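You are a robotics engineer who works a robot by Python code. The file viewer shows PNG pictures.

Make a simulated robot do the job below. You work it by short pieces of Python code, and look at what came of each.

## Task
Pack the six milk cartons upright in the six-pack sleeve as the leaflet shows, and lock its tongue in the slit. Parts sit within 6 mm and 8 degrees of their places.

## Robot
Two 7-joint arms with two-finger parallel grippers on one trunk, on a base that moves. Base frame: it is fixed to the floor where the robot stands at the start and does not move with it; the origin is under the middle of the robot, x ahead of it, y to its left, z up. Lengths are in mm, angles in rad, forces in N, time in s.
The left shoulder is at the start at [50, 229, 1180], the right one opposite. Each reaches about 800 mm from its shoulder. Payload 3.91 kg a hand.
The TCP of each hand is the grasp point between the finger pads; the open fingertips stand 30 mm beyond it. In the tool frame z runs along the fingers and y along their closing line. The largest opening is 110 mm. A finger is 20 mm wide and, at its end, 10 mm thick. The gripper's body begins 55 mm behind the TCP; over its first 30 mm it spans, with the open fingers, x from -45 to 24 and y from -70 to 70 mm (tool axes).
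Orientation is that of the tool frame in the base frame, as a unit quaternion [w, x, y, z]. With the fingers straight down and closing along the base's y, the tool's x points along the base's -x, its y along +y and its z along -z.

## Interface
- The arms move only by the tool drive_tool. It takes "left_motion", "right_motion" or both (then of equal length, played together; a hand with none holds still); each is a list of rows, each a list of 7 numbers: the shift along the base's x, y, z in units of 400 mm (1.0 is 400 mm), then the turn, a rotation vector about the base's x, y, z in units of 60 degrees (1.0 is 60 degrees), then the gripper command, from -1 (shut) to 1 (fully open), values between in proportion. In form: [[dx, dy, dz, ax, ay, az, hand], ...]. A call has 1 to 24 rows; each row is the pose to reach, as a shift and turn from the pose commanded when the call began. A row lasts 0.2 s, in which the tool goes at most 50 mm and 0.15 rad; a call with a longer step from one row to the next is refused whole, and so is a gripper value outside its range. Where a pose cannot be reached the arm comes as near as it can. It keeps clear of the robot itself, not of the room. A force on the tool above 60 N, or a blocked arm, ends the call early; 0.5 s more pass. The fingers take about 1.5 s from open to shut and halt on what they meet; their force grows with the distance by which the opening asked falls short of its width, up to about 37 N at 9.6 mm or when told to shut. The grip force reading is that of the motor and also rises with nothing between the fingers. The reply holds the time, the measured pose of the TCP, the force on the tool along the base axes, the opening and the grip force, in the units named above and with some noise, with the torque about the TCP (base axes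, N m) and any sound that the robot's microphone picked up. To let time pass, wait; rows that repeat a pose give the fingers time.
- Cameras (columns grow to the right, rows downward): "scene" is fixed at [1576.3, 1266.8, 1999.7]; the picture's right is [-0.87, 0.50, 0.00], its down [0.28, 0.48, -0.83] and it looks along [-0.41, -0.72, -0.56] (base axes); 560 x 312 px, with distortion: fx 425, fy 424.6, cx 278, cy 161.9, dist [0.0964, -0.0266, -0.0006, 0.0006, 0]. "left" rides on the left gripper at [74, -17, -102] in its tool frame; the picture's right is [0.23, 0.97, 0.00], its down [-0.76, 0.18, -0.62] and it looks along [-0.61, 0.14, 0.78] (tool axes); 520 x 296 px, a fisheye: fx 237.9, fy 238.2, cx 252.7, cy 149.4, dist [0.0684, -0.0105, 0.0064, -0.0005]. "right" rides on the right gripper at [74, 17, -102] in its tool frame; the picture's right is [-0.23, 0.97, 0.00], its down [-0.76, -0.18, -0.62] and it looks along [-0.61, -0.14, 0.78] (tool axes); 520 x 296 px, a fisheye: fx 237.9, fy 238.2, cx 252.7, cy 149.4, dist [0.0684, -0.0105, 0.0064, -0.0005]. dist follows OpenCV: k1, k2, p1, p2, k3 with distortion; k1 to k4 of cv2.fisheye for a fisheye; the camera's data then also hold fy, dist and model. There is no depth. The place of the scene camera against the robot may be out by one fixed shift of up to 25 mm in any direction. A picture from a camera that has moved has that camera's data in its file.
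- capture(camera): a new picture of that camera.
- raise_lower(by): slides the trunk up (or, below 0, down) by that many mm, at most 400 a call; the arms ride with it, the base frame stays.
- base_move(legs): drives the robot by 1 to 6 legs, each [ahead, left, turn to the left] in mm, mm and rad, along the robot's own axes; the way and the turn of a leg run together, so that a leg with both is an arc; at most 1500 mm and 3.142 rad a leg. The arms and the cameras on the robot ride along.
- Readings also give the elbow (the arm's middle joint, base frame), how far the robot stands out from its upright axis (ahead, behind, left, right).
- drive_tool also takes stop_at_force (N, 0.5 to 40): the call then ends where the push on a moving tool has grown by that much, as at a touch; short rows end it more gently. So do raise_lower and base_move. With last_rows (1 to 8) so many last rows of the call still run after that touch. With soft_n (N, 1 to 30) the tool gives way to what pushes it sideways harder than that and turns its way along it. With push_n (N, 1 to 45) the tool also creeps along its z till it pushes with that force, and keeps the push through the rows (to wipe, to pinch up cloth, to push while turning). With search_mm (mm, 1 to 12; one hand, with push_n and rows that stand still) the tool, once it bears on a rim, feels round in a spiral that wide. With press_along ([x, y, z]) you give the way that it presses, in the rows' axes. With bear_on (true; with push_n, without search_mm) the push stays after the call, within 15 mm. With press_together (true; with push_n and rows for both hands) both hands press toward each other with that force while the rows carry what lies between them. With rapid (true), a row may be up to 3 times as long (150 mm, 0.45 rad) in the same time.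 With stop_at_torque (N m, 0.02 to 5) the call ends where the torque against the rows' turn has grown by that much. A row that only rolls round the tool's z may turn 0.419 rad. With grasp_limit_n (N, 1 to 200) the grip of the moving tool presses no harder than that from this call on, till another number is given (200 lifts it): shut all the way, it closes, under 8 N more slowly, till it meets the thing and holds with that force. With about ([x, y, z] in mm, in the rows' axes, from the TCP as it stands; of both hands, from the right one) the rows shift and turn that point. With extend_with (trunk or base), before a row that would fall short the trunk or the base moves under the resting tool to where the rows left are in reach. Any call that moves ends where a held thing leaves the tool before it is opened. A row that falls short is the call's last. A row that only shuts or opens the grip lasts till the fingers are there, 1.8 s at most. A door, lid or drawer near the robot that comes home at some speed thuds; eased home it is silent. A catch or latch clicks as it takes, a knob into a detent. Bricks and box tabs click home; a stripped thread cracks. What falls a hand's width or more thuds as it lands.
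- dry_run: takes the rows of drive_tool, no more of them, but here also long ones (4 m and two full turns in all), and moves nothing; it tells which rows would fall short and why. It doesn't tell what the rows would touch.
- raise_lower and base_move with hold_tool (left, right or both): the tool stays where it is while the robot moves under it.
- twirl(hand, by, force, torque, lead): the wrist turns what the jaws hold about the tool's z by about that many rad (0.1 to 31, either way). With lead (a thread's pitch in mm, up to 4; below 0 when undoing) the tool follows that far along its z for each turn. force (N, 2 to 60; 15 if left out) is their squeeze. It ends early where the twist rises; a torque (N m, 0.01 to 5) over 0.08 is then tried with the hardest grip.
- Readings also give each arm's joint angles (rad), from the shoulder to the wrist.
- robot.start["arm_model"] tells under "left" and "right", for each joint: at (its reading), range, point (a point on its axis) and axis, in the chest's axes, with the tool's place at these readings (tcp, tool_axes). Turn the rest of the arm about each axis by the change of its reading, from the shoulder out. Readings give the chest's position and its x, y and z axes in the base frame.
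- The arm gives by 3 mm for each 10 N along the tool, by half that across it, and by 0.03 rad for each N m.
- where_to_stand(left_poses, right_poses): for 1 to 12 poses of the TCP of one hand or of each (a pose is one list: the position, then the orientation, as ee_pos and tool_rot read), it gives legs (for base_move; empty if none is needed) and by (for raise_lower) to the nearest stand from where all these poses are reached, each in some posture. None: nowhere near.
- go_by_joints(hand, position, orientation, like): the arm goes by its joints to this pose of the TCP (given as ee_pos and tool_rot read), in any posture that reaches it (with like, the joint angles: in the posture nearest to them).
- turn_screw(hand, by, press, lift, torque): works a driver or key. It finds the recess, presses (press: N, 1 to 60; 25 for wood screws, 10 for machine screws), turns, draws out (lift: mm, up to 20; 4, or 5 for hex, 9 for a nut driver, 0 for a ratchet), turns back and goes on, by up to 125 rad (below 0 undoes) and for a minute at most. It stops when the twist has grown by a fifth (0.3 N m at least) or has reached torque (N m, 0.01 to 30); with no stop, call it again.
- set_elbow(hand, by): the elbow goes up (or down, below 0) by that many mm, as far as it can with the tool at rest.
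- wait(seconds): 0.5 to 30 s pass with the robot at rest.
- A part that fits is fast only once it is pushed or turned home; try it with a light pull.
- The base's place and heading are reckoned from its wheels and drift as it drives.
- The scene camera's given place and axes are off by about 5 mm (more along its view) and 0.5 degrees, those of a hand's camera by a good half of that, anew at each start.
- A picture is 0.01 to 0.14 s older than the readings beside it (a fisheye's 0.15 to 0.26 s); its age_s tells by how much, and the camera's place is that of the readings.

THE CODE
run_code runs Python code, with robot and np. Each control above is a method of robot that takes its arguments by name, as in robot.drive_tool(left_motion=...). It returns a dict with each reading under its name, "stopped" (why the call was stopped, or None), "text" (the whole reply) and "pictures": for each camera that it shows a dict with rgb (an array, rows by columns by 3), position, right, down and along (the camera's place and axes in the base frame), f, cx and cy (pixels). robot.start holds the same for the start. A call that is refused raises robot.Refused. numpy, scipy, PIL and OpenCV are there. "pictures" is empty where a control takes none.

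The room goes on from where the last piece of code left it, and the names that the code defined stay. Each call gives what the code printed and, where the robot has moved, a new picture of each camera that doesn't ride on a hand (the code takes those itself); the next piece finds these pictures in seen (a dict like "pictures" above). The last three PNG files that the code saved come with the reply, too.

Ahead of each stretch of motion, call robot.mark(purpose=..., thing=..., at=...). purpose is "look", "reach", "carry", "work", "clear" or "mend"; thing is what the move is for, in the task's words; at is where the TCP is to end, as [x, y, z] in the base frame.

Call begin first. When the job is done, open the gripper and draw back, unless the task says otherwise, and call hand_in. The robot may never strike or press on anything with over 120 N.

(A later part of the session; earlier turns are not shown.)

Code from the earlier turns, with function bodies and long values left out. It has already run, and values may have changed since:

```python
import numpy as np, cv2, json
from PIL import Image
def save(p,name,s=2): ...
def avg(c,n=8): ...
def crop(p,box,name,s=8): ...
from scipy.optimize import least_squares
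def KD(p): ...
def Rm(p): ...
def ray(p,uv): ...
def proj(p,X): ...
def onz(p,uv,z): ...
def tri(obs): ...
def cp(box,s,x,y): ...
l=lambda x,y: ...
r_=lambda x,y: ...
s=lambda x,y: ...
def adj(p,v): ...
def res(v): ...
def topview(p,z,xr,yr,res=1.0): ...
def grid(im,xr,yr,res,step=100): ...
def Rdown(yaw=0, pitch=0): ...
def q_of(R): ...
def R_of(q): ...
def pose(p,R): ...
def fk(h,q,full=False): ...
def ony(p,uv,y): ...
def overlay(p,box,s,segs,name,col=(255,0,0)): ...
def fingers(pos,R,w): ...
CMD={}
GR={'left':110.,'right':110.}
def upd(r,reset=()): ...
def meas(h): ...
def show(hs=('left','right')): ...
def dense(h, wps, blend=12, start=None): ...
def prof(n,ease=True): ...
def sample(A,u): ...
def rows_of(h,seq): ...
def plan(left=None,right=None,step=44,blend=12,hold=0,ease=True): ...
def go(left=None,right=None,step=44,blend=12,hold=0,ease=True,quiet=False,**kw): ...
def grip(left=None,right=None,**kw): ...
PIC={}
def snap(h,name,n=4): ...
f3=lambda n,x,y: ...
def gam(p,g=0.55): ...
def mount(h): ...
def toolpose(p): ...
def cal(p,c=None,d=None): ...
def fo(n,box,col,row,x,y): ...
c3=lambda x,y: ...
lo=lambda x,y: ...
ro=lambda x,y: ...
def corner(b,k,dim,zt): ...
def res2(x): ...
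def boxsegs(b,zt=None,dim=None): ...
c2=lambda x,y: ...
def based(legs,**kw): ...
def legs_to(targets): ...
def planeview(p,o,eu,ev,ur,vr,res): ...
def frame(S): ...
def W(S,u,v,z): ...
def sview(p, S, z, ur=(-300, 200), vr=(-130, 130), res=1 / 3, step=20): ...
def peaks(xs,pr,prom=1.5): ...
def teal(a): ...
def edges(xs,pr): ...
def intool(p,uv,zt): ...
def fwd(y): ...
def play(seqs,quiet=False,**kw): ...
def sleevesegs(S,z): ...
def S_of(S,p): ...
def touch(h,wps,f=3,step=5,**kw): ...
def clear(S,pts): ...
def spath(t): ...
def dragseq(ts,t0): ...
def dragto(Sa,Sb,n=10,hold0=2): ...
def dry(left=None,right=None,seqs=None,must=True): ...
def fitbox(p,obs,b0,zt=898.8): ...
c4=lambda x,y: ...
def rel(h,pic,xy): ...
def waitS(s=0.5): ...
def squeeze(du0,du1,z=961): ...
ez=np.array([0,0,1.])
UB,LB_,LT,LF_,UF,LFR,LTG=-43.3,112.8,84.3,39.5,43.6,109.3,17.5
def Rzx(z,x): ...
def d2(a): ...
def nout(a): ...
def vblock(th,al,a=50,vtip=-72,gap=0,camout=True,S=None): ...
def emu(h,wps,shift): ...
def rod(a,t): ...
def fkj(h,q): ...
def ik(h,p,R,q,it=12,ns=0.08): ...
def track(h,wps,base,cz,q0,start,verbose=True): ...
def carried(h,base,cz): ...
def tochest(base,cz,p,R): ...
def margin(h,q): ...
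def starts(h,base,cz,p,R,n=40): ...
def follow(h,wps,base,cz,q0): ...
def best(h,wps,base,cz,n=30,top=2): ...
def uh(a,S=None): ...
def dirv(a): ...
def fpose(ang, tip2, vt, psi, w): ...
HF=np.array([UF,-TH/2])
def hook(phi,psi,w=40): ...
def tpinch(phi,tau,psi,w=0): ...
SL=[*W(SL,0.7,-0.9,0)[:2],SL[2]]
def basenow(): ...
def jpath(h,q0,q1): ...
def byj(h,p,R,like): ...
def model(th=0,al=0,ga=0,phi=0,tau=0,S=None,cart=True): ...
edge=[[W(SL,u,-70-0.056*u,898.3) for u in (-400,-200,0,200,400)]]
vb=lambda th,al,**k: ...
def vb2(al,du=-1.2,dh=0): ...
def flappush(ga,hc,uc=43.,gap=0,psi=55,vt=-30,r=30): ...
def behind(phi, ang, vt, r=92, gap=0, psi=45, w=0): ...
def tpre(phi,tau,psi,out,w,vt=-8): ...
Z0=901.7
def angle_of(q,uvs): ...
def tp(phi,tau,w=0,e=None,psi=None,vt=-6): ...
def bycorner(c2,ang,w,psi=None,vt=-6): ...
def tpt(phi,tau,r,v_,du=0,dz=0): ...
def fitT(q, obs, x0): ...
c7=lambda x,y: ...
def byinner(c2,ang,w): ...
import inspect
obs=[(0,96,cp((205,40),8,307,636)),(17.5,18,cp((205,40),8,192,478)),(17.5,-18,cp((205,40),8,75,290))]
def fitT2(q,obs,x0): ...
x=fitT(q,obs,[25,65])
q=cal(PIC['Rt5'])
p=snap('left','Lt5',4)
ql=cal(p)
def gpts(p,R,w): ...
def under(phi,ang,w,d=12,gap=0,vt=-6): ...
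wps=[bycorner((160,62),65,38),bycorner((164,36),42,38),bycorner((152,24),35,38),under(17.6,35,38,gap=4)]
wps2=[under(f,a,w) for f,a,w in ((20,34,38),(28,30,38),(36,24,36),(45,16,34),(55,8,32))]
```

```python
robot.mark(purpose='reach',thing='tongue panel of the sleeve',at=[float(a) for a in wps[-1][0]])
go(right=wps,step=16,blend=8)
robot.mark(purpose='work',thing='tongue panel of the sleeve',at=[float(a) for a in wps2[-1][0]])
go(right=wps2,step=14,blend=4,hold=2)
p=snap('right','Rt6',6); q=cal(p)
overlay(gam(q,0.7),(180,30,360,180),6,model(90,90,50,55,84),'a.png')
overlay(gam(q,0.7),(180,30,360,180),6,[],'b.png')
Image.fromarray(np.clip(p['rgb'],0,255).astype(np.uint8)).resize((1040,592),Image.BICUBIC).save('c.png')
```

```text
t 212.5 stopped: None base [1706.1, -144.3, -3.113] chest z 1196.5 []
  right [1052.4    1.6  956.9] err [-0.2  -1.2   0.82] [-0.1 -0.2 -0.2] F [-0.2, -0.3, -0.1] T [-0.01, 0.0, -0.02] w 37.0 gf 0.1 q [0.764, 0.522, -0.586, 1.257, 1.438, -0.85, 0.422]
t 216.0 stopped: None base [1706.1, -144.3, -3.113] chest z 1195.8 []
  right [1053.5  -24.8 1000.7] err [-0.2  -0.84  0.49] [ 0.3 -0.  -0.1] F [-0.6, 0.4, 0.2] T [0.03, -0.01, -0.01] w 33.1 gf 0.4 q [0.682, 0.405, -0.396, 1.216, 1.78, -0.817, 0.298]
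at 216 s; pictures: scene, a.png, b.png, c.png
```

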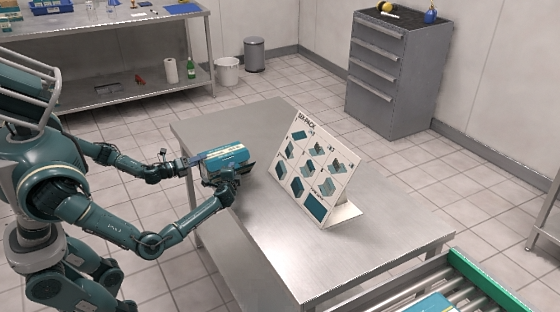

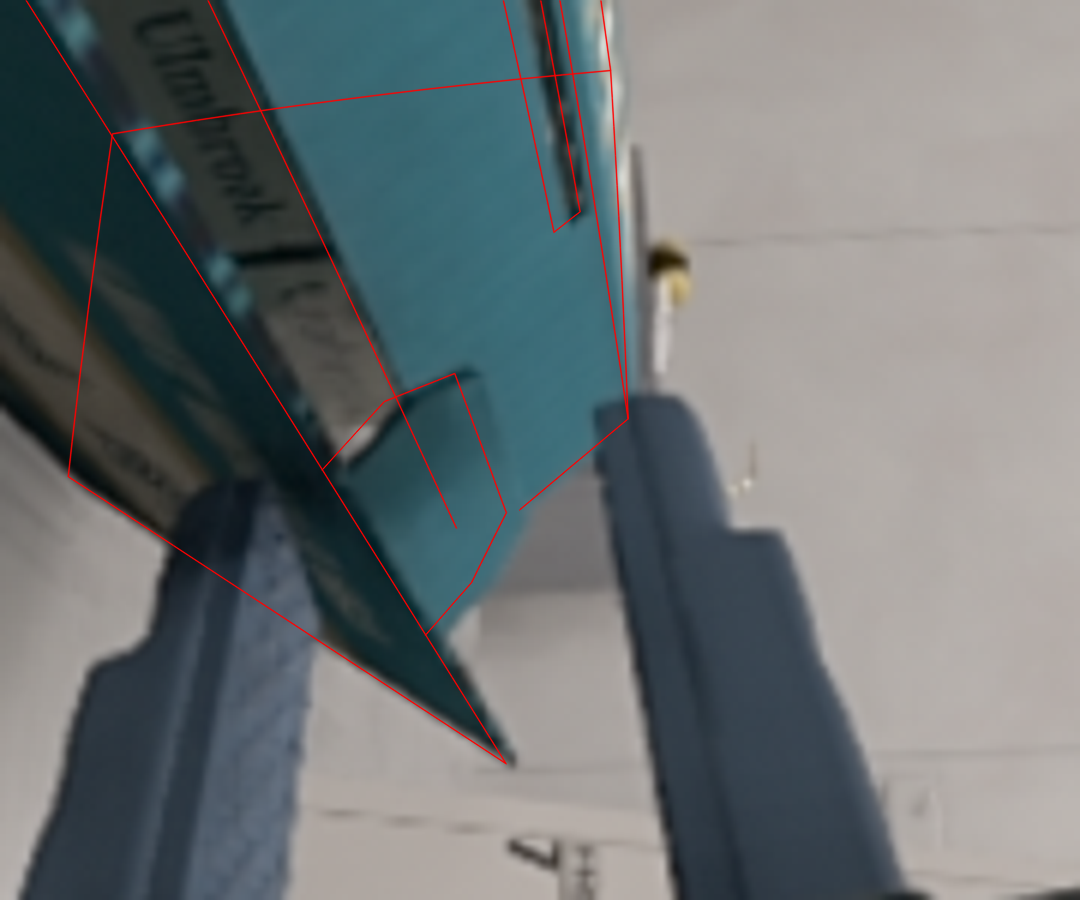

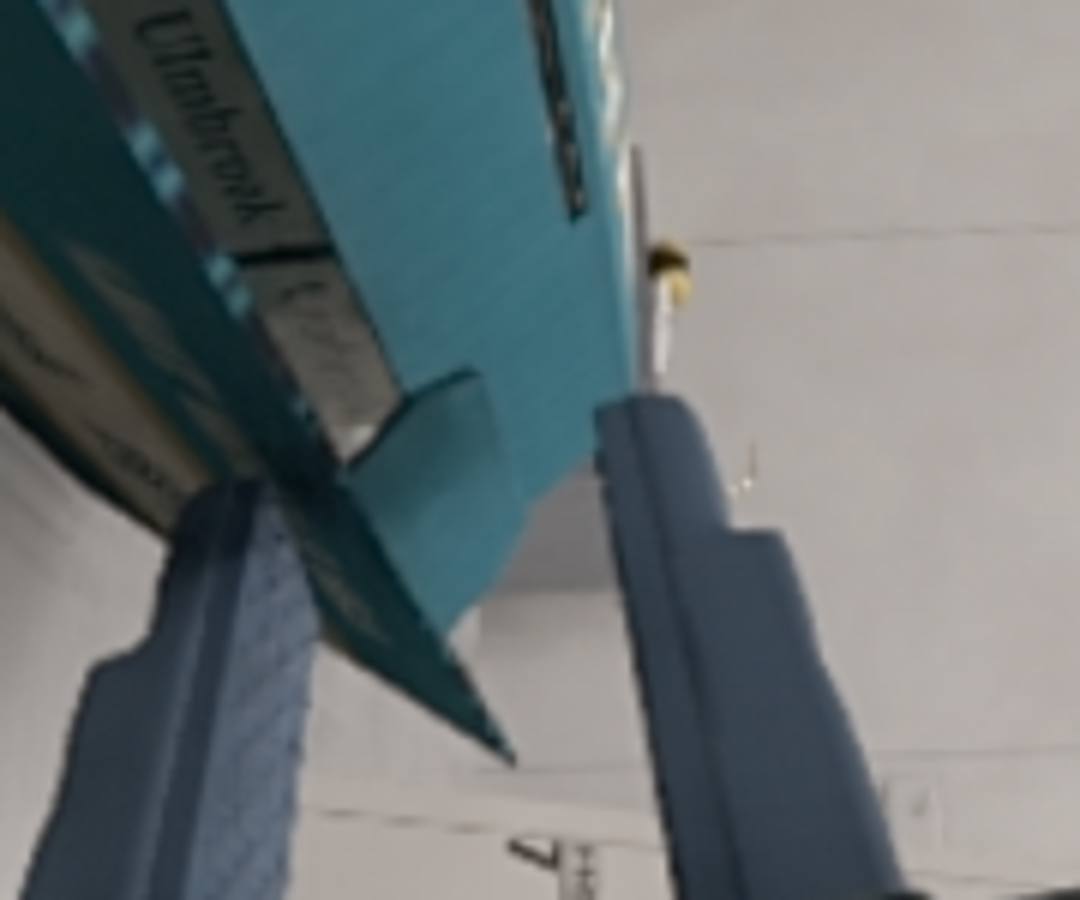

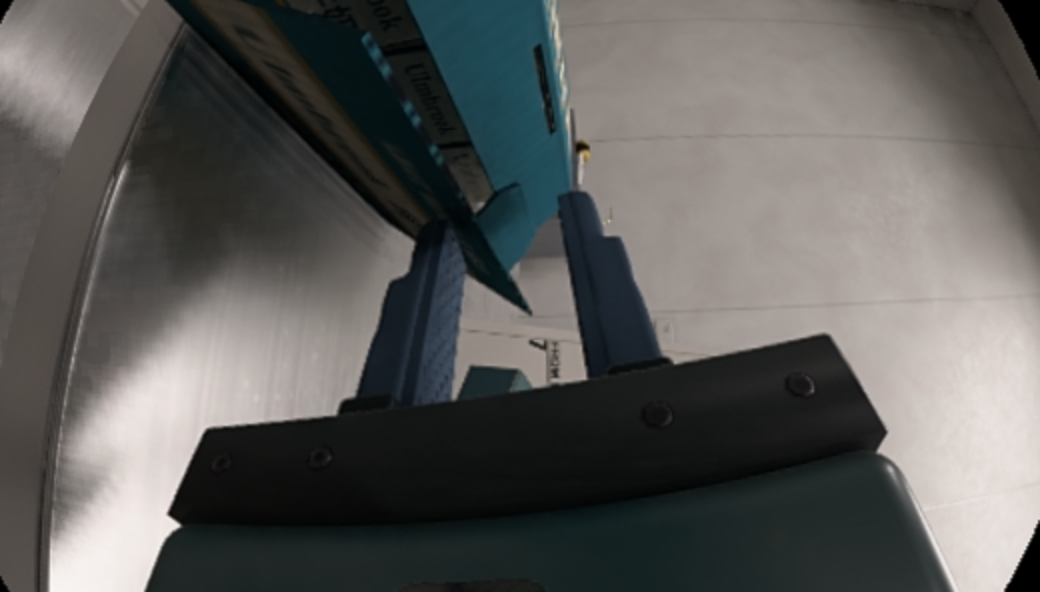

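```python
B6=(180,30)
obs=[(17.5,-18,cp(B6,6,472,370)),(9,-25,cp(B6,6,403,399)),(0,-25,cp(B6,6,341,470)),(0,25,cp(B6,6,446,638)),(0,96,cp(B6,6,513,763))]
x=fitT(q,obs,[55,84])
def tongue(phi,tau,du=0,dz=0,dv=0):
    return [[tpt(phi,tau,r,v_+dv,du,dz) for r,v_ in ((0,-96),(0,-25),(9,-25),(17.5,-18),(17.5,18),(9,25),(0,25),(0,96))]]
overlay(gam(q,0.6),(225,80,285,165),12,tongue(x[0],x[1],*x[2:]),'a.png')
overlay(gam(q,0.6),(225,80,285,165),12,[],'b.png')
overlay(gam(q,0.7),(255,15,295,75),16,[],'c.png');
```

```text
phi 55.5 tau 84.8 off [0.99 1.44 0.13] res [-0.3  0.3 -0.   0.4  0.6 -0.2 -1.7 -1.   1.4  0.2]
at 216 s; pictures: a.png, b.png, c.png
```

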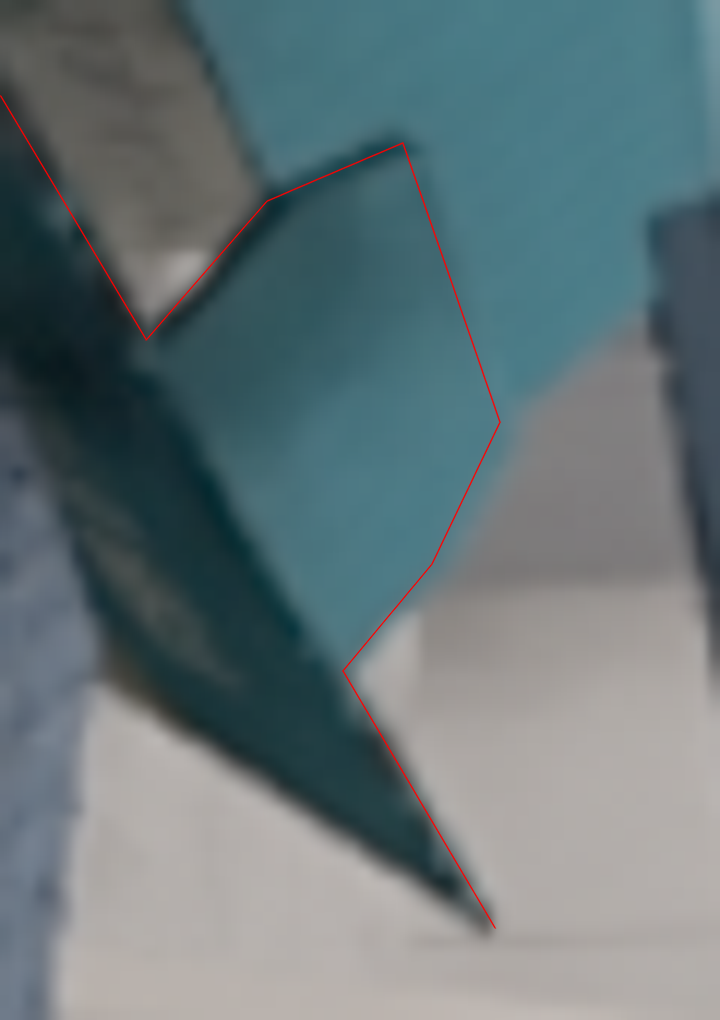

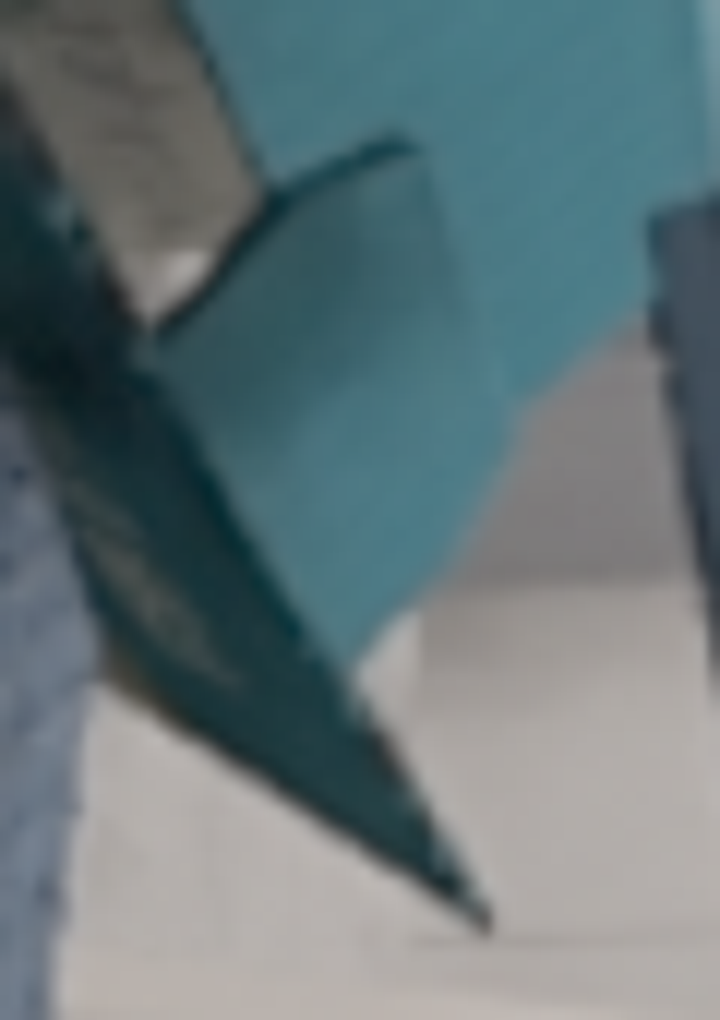

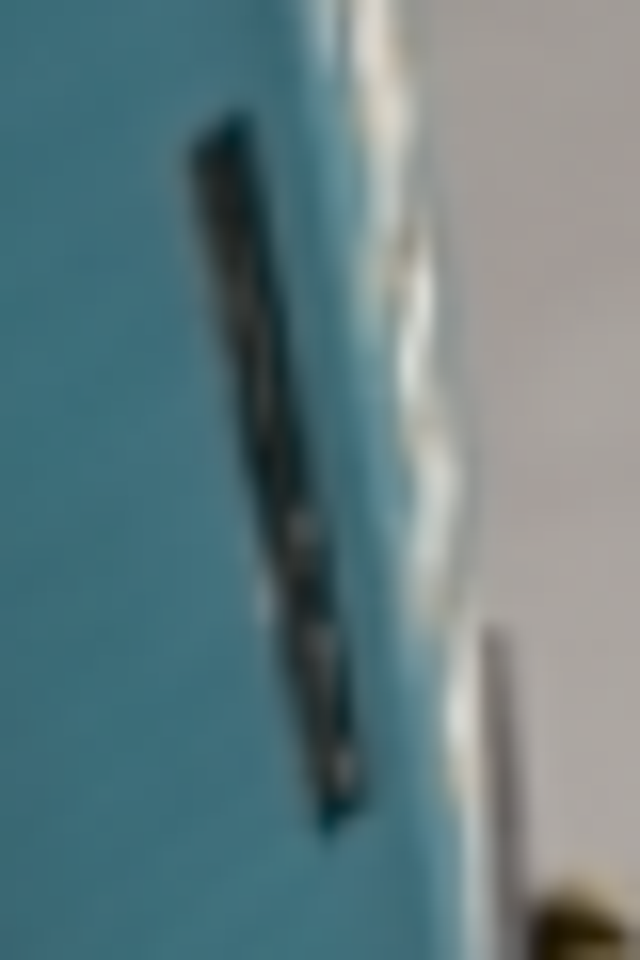

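```python
def vpinch(phi,tau,a=12,dw=0):
    be=np.radians((180-tau)/2); ch=2*(a*np.sin(be)+0.8*np.cos(be))
    c=HF+(LFR-a)*dirv(phi)+0.8*dirv(phi-90)
    p,R,w=bycorner(c,phi-90+tau/2,ch); return p,R,ch+dw
seq=[under(55,8,w) for w in (28,24,20.5)]+[vpinch(55,84,dw=-1)]*2+[vpinch(55,t,dw=-1.4) for t in (92,102,112,120,123)]+[vpinch(55,123,dw=-1.4)]*3
print([round(s[2],1) for s in seq])
dry(seqs={'right':seq})
robot.mark(purpose='work',thing='tongue',at=[float(a) for a in seq[-1][0]])
play({'right':seq})
p=snap('right','Rt7',6); q=cal(p)
overlay(gam(q,0.6),(215,70,295,170),10,tongue(55.5,123,*x[2:]),'a.png')
overlay(gam(q,0.6),(215,70,295,170),10,[],'b.png');
```

```text
[28, 24, 20.5, np.float64(17.9), np.float64(17.9), np.float64(16.4), np.float64(14.9), np.float64(13.3), np.float64(12.0), np.float64(11.5), np.float64(11.5), np.float64(11.5), np.float64(11.5)]
dry: every row is in reach
t 219.0 stopped: None base [1706.1, -144.3, -3.113] chest z 1195.8 []
  right [1053.5  -27.5  999. ] err [-0.34 -0.01 -0.42] [ 0.1 -0.1  0.1] F [0.4, 0.7, 0.1] T [-0.01, 0.02, 0.01] w 12.1 gf 2.2 q [0.787, 0.494, -0.569, 1.304, 1.497, -0.829, 0.504]
at 219 s; pictures: scene, a.png, b.png
```

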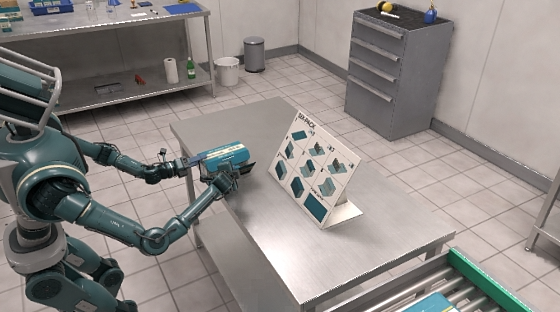

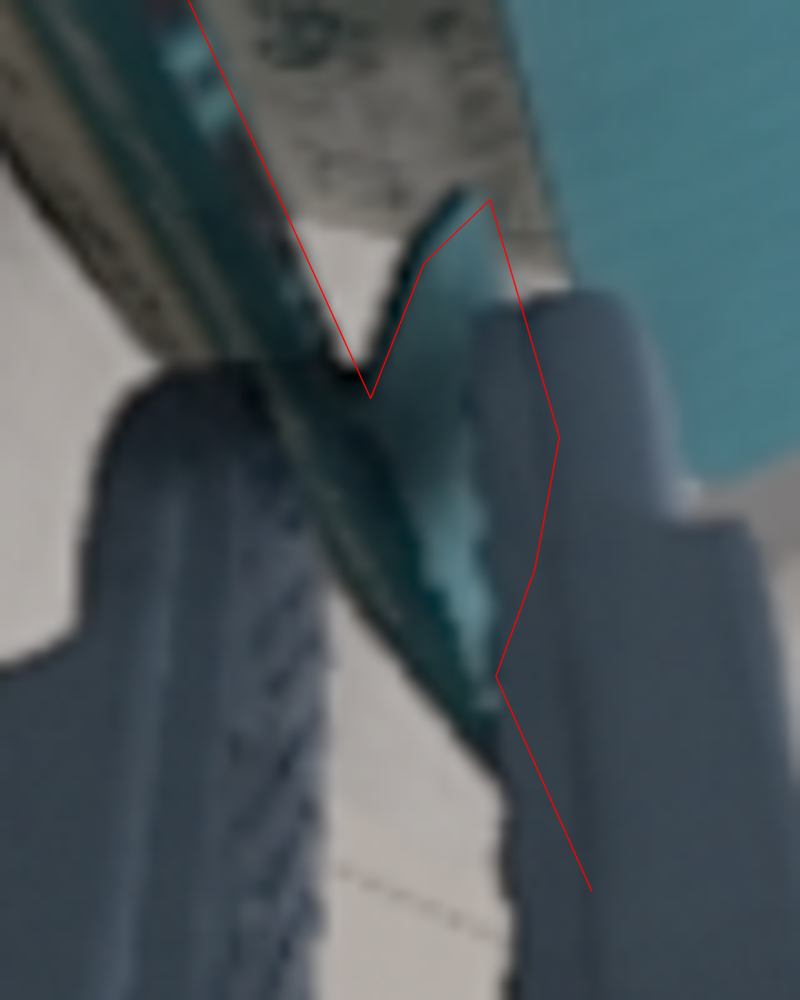

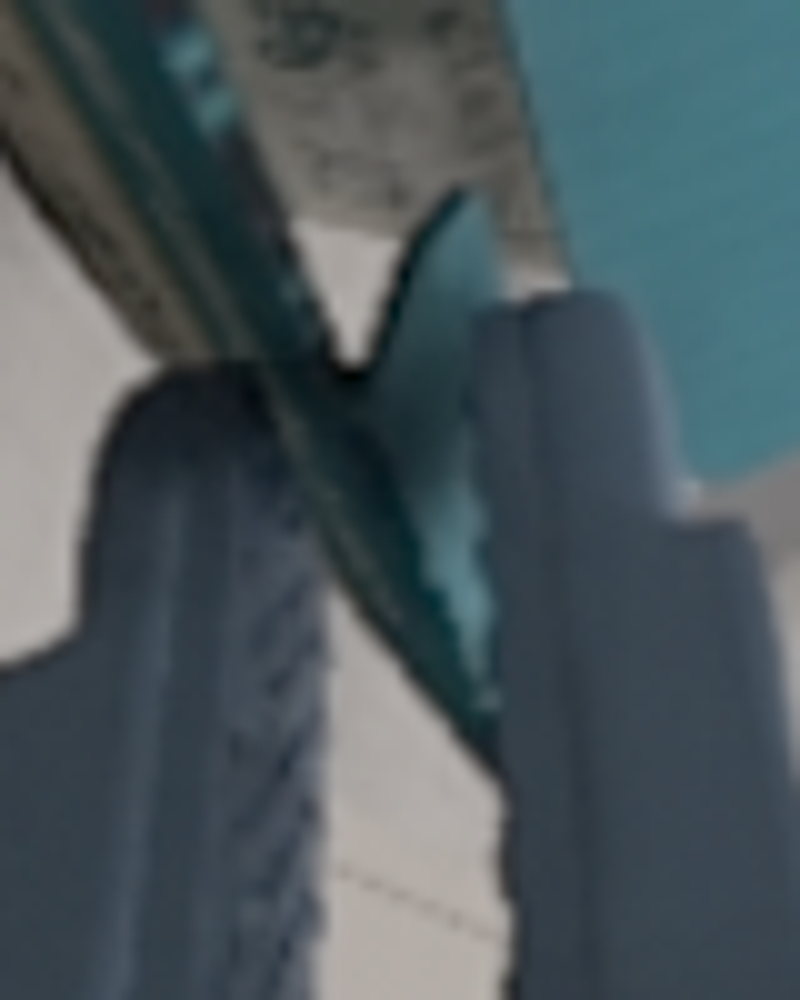

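```python
seq=[under(55,26,18),under(55.5,23,25),under(57,20,30),under(59,17,32),under(61.5,14,32),under(64,11,32),under(66,9,32),under(67,8,32)]+[under(67,8,32)]*2
dry(seqs={'right':seq})
robot.mark(purpose='work',thing='tongue panel of the sleeve',at=[float(a) for a in seq[-1][0]])
play({'right':seq})
p=snap('right','Rt8',8); q=cal(p)
overlay(gam(q,0.6),(215,40,305,170),8,tongue(67.5,95,*x[2:]),'a.png')
overlay(gam(q,0.6),(215,40,305,170),8,[],'b.png');
```

```text
dry: every row is in reach
t 221.1 stopped: None base [1706.1, -144.3, -3.113] chest z 1195.8 []
  right [1054.4  -41.6 1010.7] err [-0.02  0.05  0.48] [ 0.2 -0.2 -0.3] F [0.6, 0.1, -1.9] T [0.05, 0.03, 0.0] w 32.4 gf 0.2 q [0.691, 0.386, -0.414, 1.25, 1.73, -0.789, 0.361]
at 221 s; pictures: scene, a.png, b.png
```

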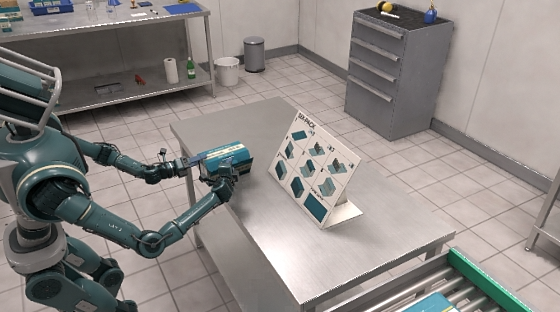

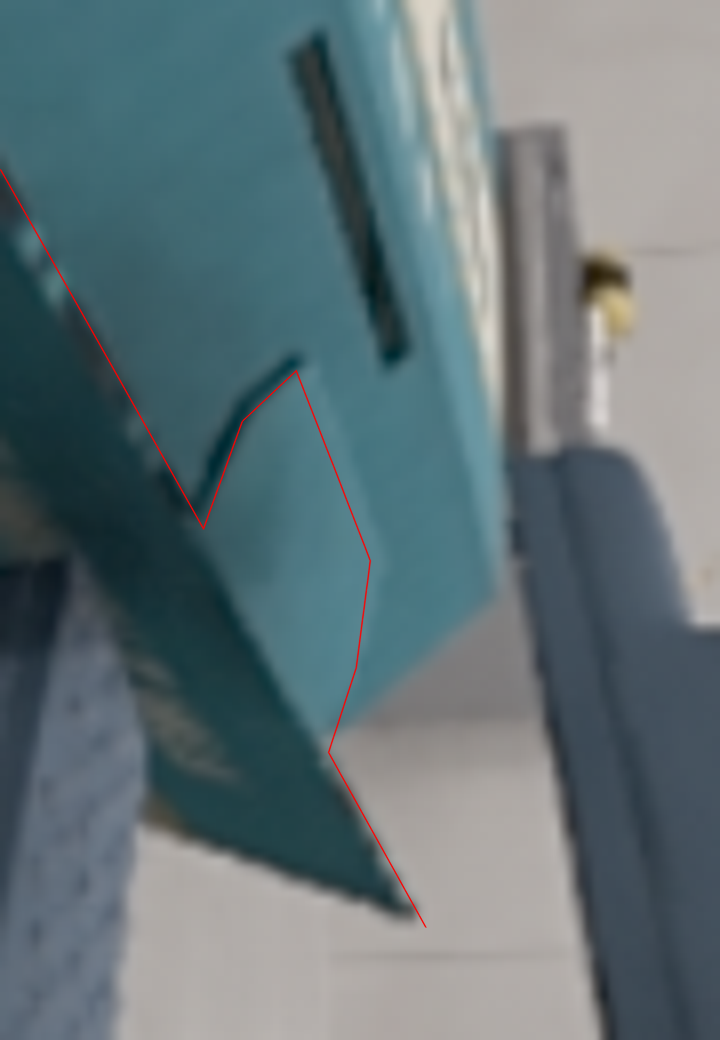

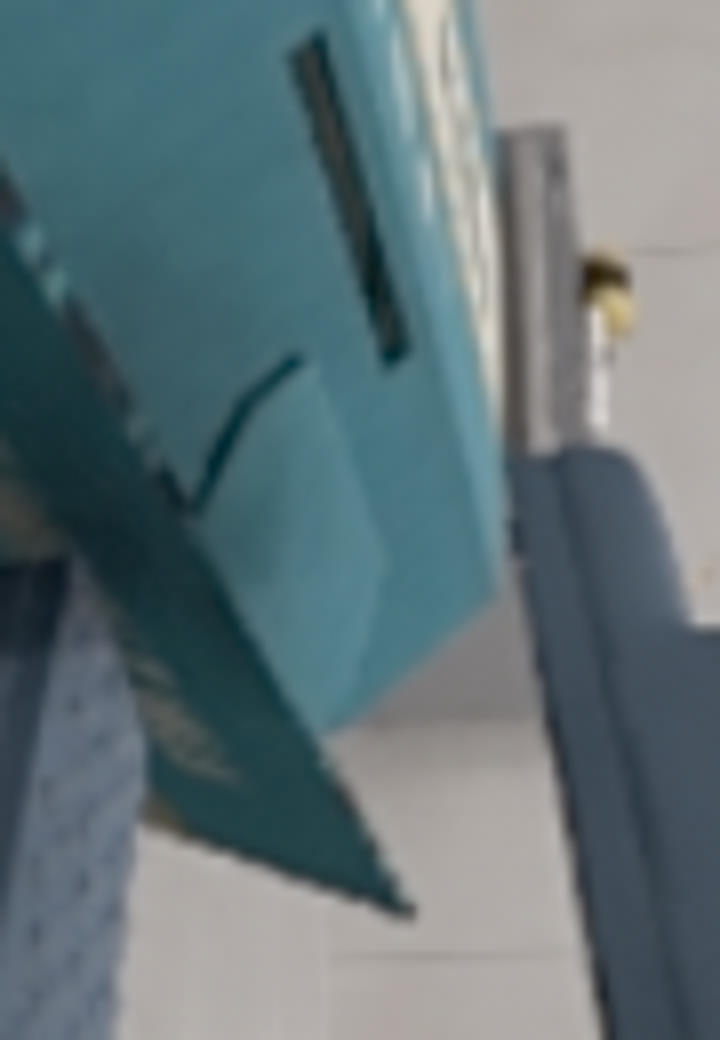

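```python
B8=(215,40)
obs=[(17.5,-18,cp(B8,8,300,359)),(9,-25,cp(B8,8,244,404)),(0,-25,cp(B8,8,197,517)),(0,96,cp(B8,8,414,913))]
x8=fitT(q,obs,[67,92])
def ray2(q,uv,v_):
    # point on the plane v=v_ seen at uv, as (u,h)
    f=lambda a:proj(q,W(SL,a[0],v_,Z0+a[1]))[0]-np.array(uv)
    return least_squares(f,[50,100]).x
for nm,uv,v_ in (('slit near low',(288,57),-26.5),('slit near up',(326,31),-26.5),('slit far low',(386,373),26.5),('slit far up',(410,350),26.5),('crease far',(497,595),96),
                 ('tip near',(300,359),-18),('shoulder',(244,404),-25),('root',(197,517),-25),('far corner',(414,913),96),('tip far',(386,558),18)):
    print(nm,[ray2(q,cp(B8,8,*uv),v_+dv).round(1) for dv in (-1,0,1)])
q6=cal(PIC['Rt6'])
for nm,uv,v_ in (('slit near low',(188,150),-26.5),('slit near up',(246,108),-26.5),('slit far low',(320,838),26.5),('slit far up',(366,806),26.5)):
    print('Rt6',nm,ray2(q6,cp((255,15),16,*uv),v_).round(1))
print(S_of(SL,q['position'])-[0,0,Z0])
r=robot.wait(seconds=0.5) if False else None
overlay(gam(q,0.7),(180,0,340,170),6,model(90,90,50,x8[0],x8[1]),'a.png');
```

```text
phi 68.0 tau 90.8 off [0.12 0.29 0.79] res [ 0.3  0.1 -0.7  0.8 -0.4 -1.3  1.5  0.6]
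slit near low [array([ 46.2, 107.9]), array([ 45.4, 107.7]), array([ 44.5, 107.5])]
slit near up [array([ 44., 111.]), array([ 43.1, 110.8]), array([ 42.3, 110.6])]
slit far low [array([ 44.9, 107.5]), array([ 44.3, 107.3]), array([ 43.7, 107.2])]
slit far up [array([ 42.3, 110. ]), array([ 41.7, 109.9]), array([ 41.1, 109.8])]
crease far [array([ 40.1, 112.2]), array([ 39.7, 112.1]), array([ 39.3, 112.1])]
tip near [array([ 69.4, 107.4]), array([ 68.8, 107.2]), array([ 68.2, 107. ])]
shoulder [array([ 77.1, 104.7]), array([ 76.5, 104.5]), array([ 75.9, 104.2])]
root [array([ 86. , 101.4]), array([ 85.5, 101.2]), array([ 85. , 100.9])]
far corner [array([ 84.8, 100.3]), array([ 84.5, 100.1]), array([ 84.2, 100. ])]
tip far [array([ 70.1, 108.6]), array([ 69.7, 108.5]), array([ 69.2, 108.3])]
Rt6 slit near low [ 46.  108.8]
Rt6 slit near up [ 43.9 111.3]
Rt6 slit far low [ 44.8 108.5]
Rt6 slit far up [ 43. 111.]
[ 146.81 -145.7   133.3 ]
at 221 s; pictures: a.png
```

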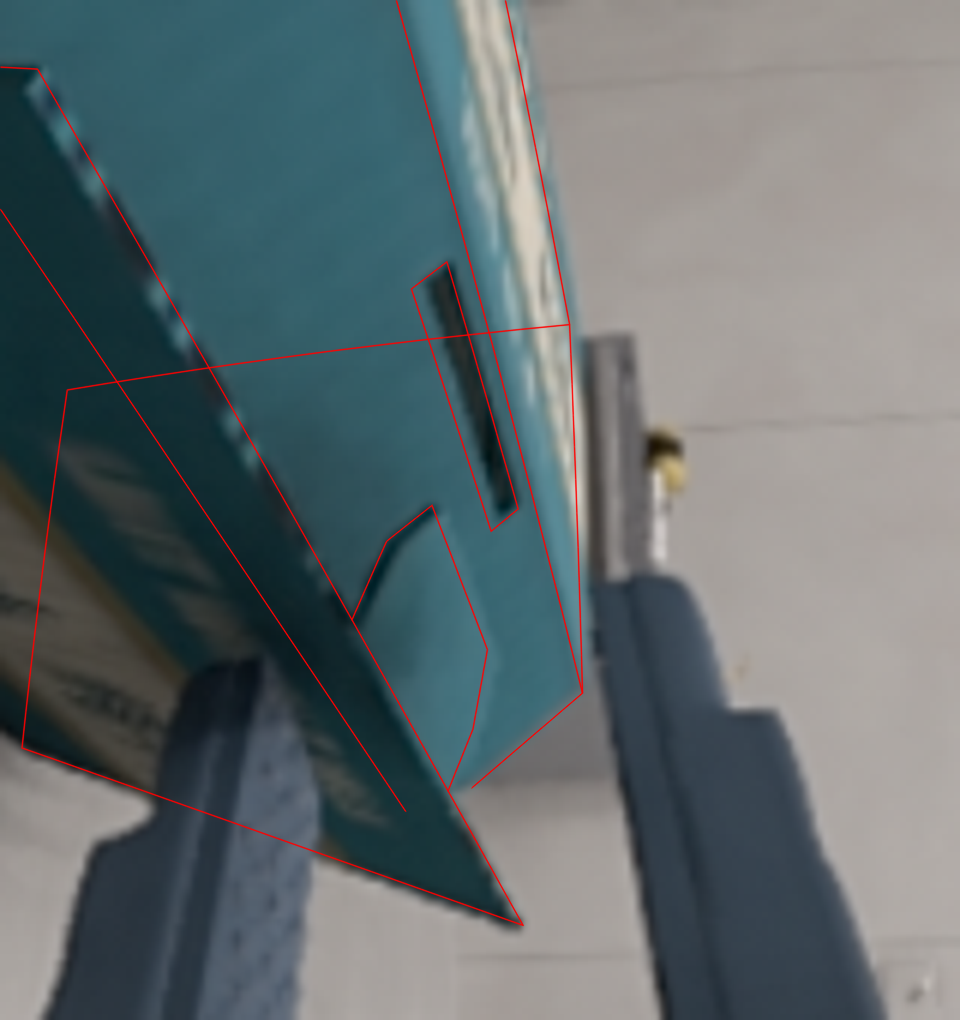

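```python
print(CMD['left'][0].round(2), vb2(90)[0].round(2), GR['left'], vb2(90)[2])
pl,Rl=CMD['left']; wl=GR['left']; PL0=pl.copy()
phis=[69,71.5,74,76,77.5,78.3,78.3,78.3]; dhs=[.3,.7,1.1,1.4,1.4,1.4,1.4,1.4]
seqs={'right':[under(f,8-(f-67)*0.35,32) for f in phis],'left':[(PL0+d*ez,Rl,wl) for d in dhs]}
dry(seqs=seqs)
robot.mark(purpose='work',thing='tongue panel of the sleeve',at=[float(a) for a in seqs['right'][-1][0]])
play(seqs)
p=snap('right','Rt9',8); q=cal(p)
overlay(gam(q,0.6),(215,50,295,160),10,tongue(79.2,91,*x8[2:]),'a.png')
overlay(gam(q,0.6),(215,50,295,160),10,[],'b.png')
Image.fromarray(np.clip(p['rgb'],0,255).astype(np.uint8)).resize((1040,592),Image.BICUBIC).save('c.png')
```

```text
[1140.77 -175.34  994.47] [1140.77 -175.34  996.17] 71.84204896855323 71.84204896855323
dry: every row is in reach
t 222.8 stopped: None base [1706.1, -144.3, -3.113] chest z 1196.2 []
  right [1055.   -56.9 1013.2] err [-0.12  1.66 -0.91] [ 0.3  0.  -0.3] F [-0.8, 3.0, 0.0] T [0.06, 0.02, -0.06] w 32.4 gf 0.7 q [0.682, 0.351, -0.414, 1.243, 1.777, -0.752, 0.34]
  left [1140.9 -176.1  996.4] err [ 0.13 -0.76  0.53] [0.1 0.3 0.2] F [0.9, -2.2, 2.9] T [0.08, 0.05, 0.01] w 71.5 gf 0.5 q [0.747, 0.258, -1.244, 1.665, -0.754, -1.239, -0.897]
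at 223 s; pictures: scene, a.png, b.png, c.png
```

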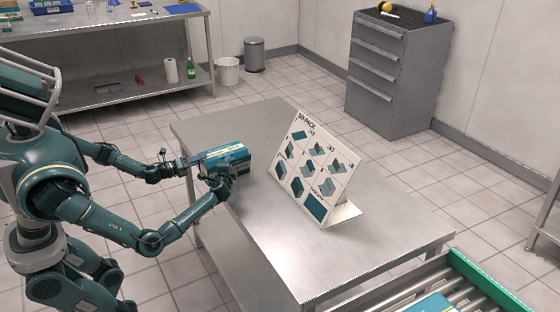

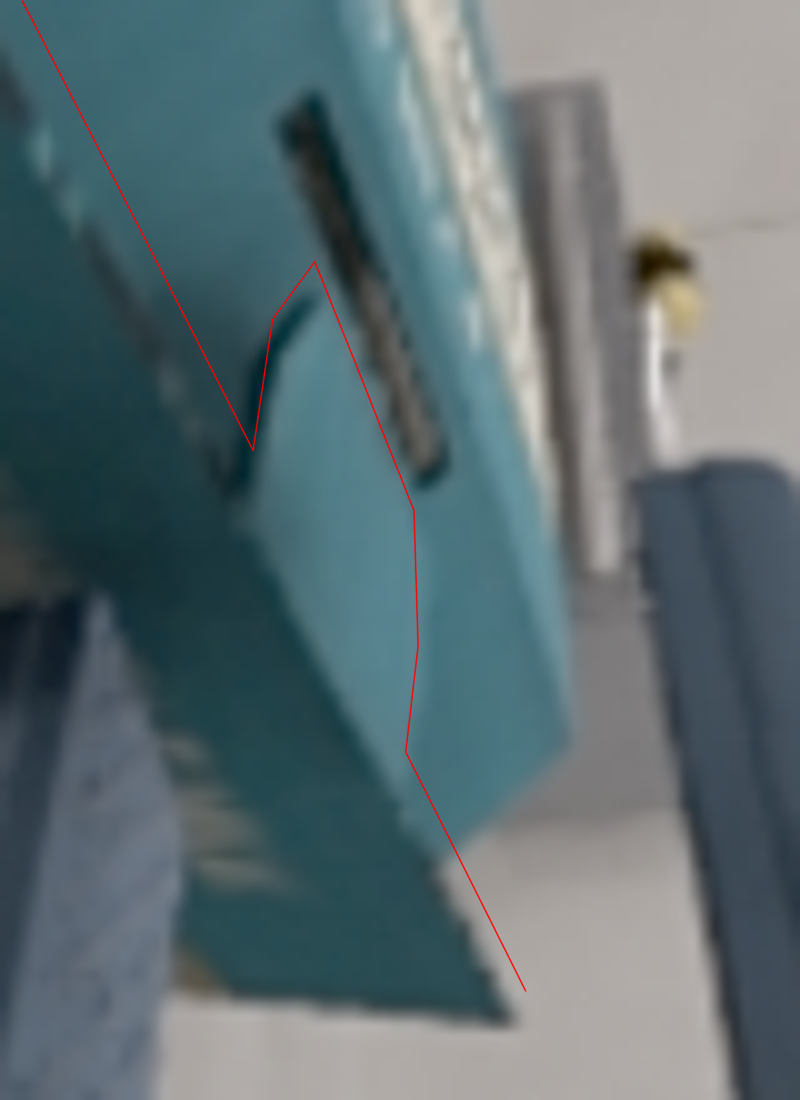

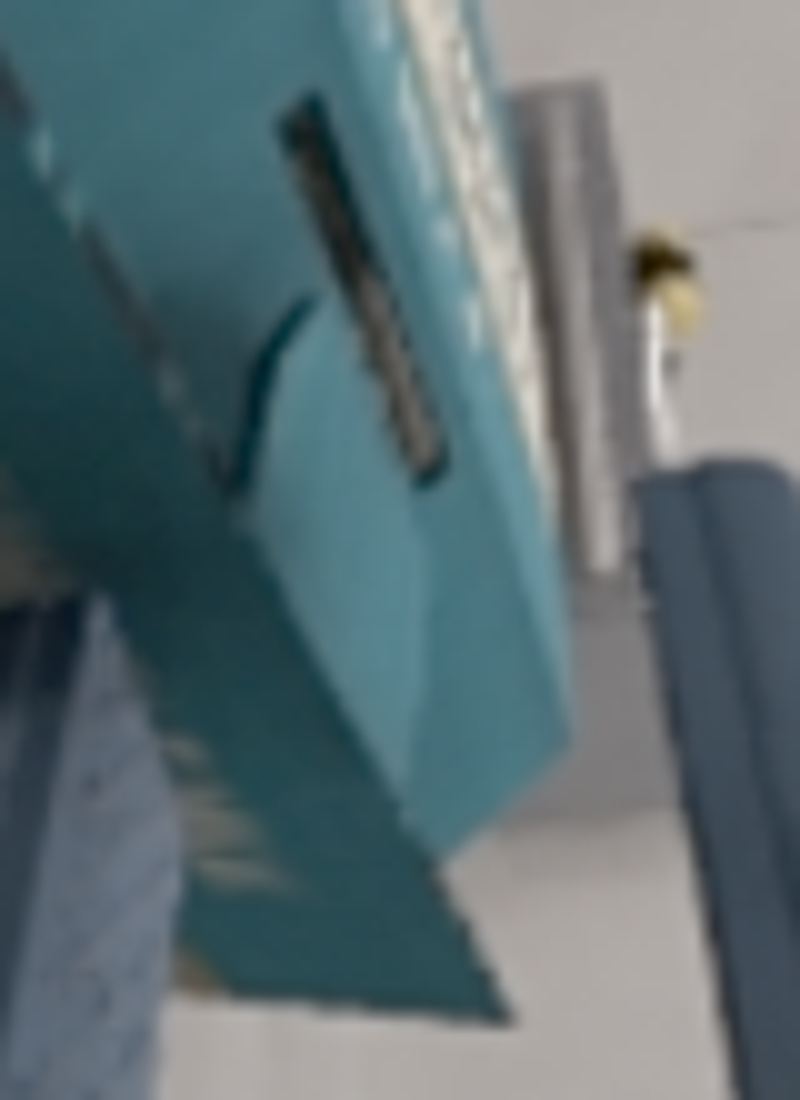

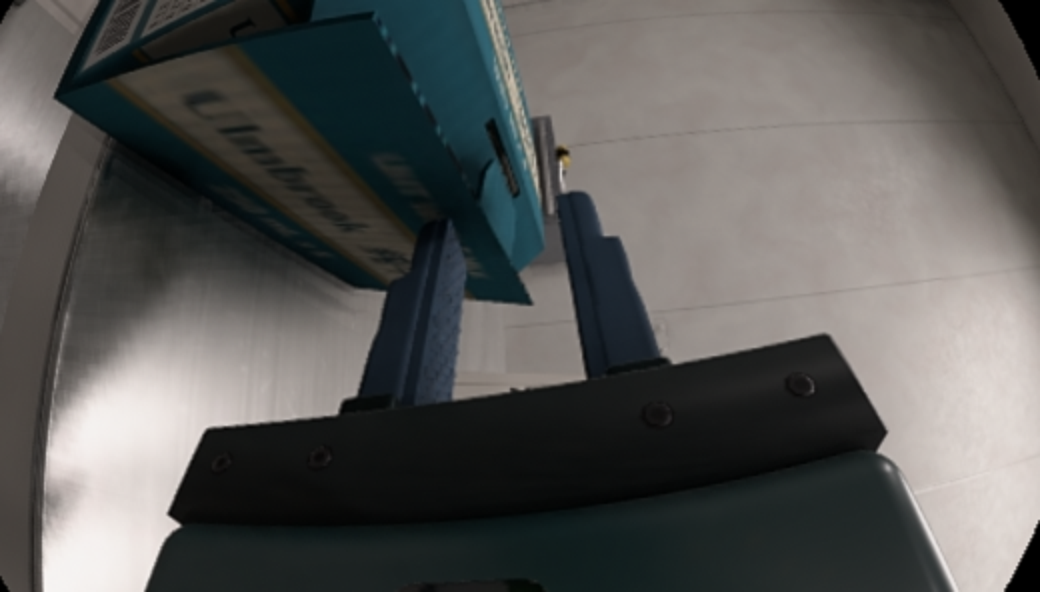

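```python
B9=(215,50)
obs=[(17.5,-18,cp(B9,10,314,297)),(9,-25,cp(B9,10,264,364)),(0,-25,cp(B9,10,235,495)),(0,96,cp(B9,10,516,1023))]
x9=fitT(q,obs,[77,92])
for nm,uv,v_ in (('slit near low',(277,122),-26.5),('slit near up',(318,88),-26.5),('slit far low',(421,492),26.5),('slit far up',(451,466),26.5),('crease far',(571,742),96),
                 ('tip near',(314,297),-18),('shoulder',(264,364),-25),('root',(235,495),-25),('far corner',(516,1023),96),('tip far',(428,540),18)):
    print(nm,[ray2(q,cp(B9,10,*uv),v_+dv).round(1) for dv in (-1,0,1)])
print('near panel corner',ray2(q,(188,6.3),-96), 'hinge near', ray2(q,(27.5,48),-96))
print(S_of(SL,q['position'])-[0,0,Z0])
overlay(gam(q,0.7),(10,0,300,170),4,model(90,88.5,62,x9[0],x9[1]),'a.png')
p=snap('left','Lt9',4); ql=cal(p)
overlay(gam(ql,0.7),(160,20,380,220),5,model(90,88.5,62,x9[0],x9[1]),'b.png');
```

```text
phi 77.3 tau 89.5 off [ 0.02  0.1  -0.3 ] res [ 0.1  0.7 -0.1 -0.5 -0.1  0.2  0.3 -0.5]
slit near low [array([ 43.2, 109.9]), array([ 42.5, 109.7]), array([ 41.7, 109.5])]
slit near up [array([ 41.2, 112.6]), array([ 40.4, 112.4]), array([ 39.6, 112.2])]
slit far low [array([ 41.9, 109.6]), array([ 41.3, 109.4]), array([ 40.8, 109.3])]
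slit far up [array([ 39.9, 112.2]), array([ 39.3, 112. ]), array([ 38.8, 111.9])]
crease far [array([ 37.4, 114.1]), array([ 37. , 114.1]), array([ 36.6, 114. ])]
tip near [array([ 50.8, 110. ]), array([ 50.2, 109.8]), array([ 49.5, 109.7])]
shoulder [array([ 59.5, 108.2]), array([ 58.9, 107.9]), array([ 58.3, 107.7])]
root [array([ 68. , 106.1]), array([ 67.5, 105.9]), array([ 66.9, 105.6])]
far corner [array([ 68.1, 105.8]), array([ 67.8, 105.7]), array([ 67.6, 105.6])]
tip far [array([ 50.6, 111.1]), array([ 50.1, 110.9]), array([ 49.6, 110.8])]
near panel corner [ 68.18 106.49] hinge near [47.18  1.86]
[ 133.55 -145.15  133.97]
at 223 s; pictures: a.png, b.png
```

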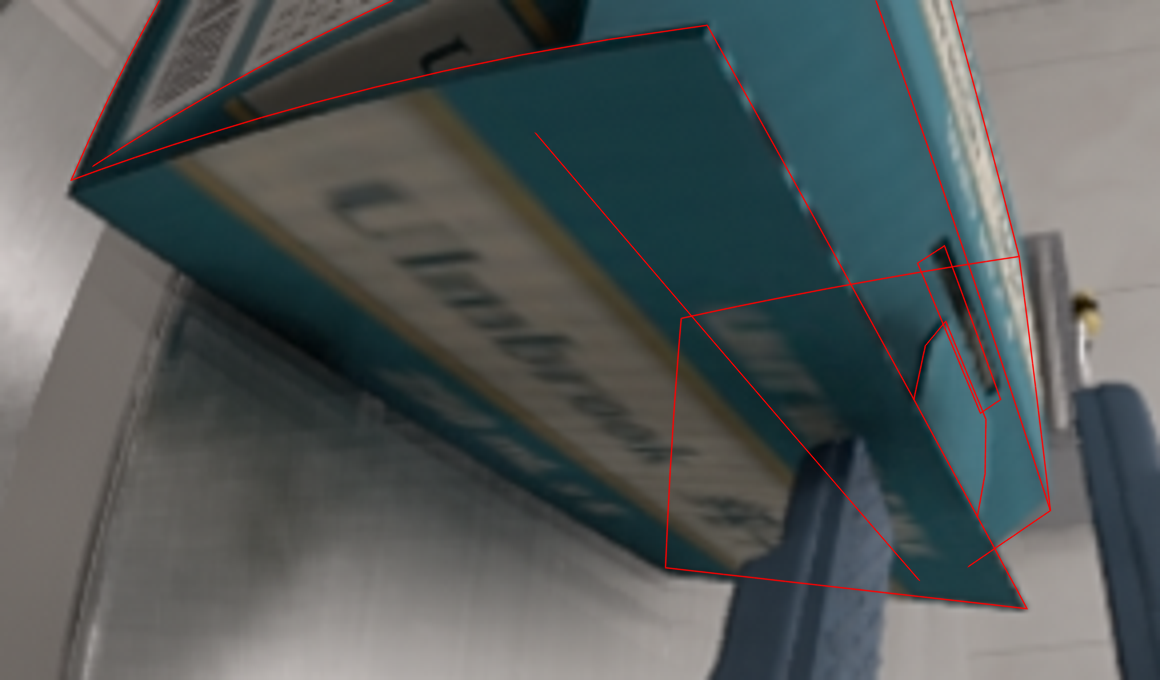

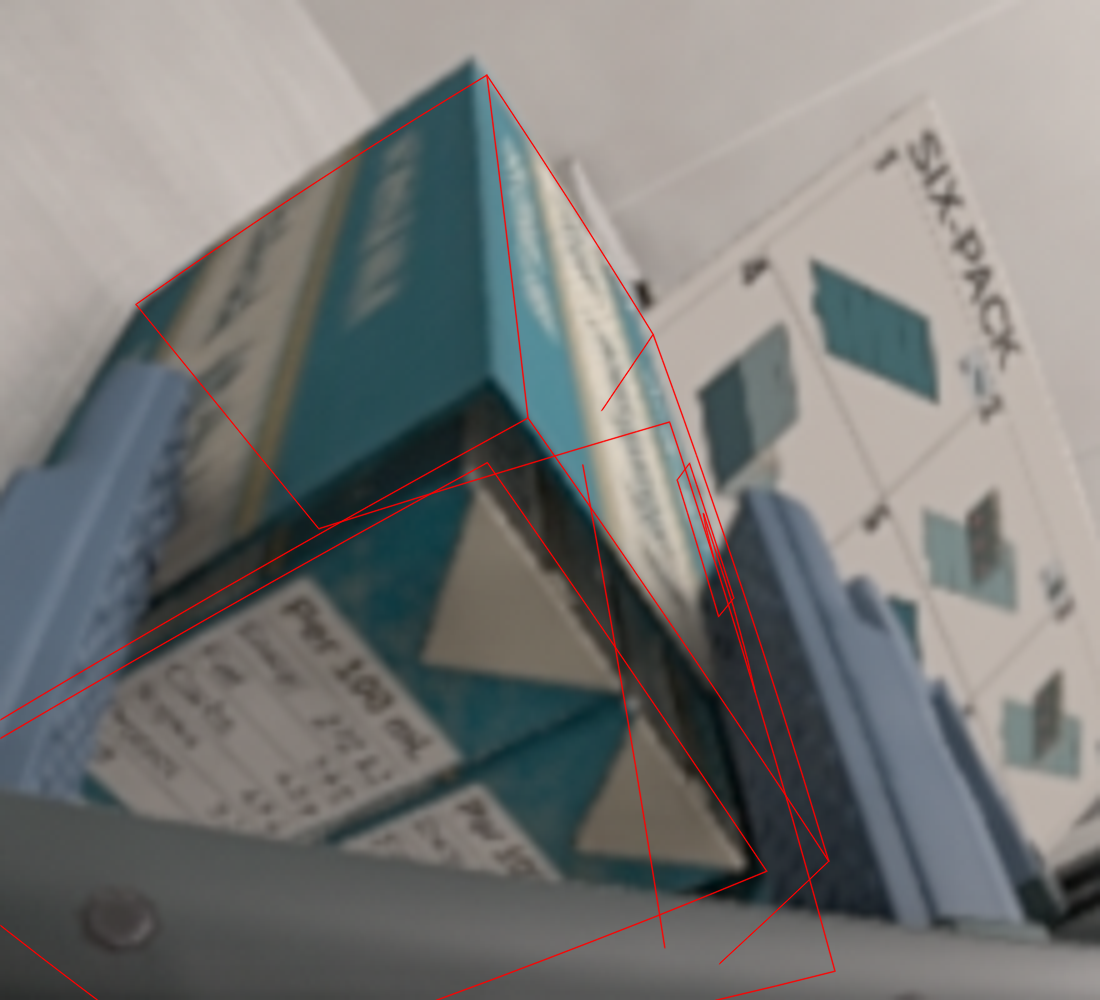

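```python
AN=8-(78.3-67)*0.35
seq=[under(f,AN,32) for f in (79.4,80.6,81.7,82.5,82.5,82.5)]
dry(seqs={'right':seq})
robot.mark(purpose='work',thing='tongue into the slit',at=[float(a) for a in seq[-1][0]])
play({'right':seq}); show(('left',))
p=snap('right','Rt10',8); q=cal(p)
overlay(gam(q,0.6),(225,55,285,125),16,[],'a.png')
overlay(gam(q,0.7),(10,0,300,170),4,model(91.5,87,68,81.5,90.5),'b.png');
```

```text
dry: every row is in reach
t 224.1 stopped: None base [1706.1, -144.3, -3.113] chest z 1196.6 []
  right [1054.2  -64.3 1015.4] err [-1.2   1.28  0.04] [ 0.3  0.  -0.3] F [0.9, 4.8, -0.7] T [0.1, -0.01, -0.03] w 32.4 gf 0.1 q [0.688, 0.344, -0.426, 1.248, 1.761, -0.74, 0.356]
t 224.1 stopped: None base [1706.1, -144.3, -3.113] chest z 1196.6 []
  left [1141.2 -177.1  996.8] err [ 0.43 -1.76  0.93] [0.2 0.6 0.3] F [0.7, -2.3, 5.2] T [0.13, 0.09, 0.02] w 72.2 gf 1.9 q [0.747, 0.255, -1.243, 1.663, -0.756, -1.239, -0.894]
at 224 s; pictures: scene, a.png, b.png
```

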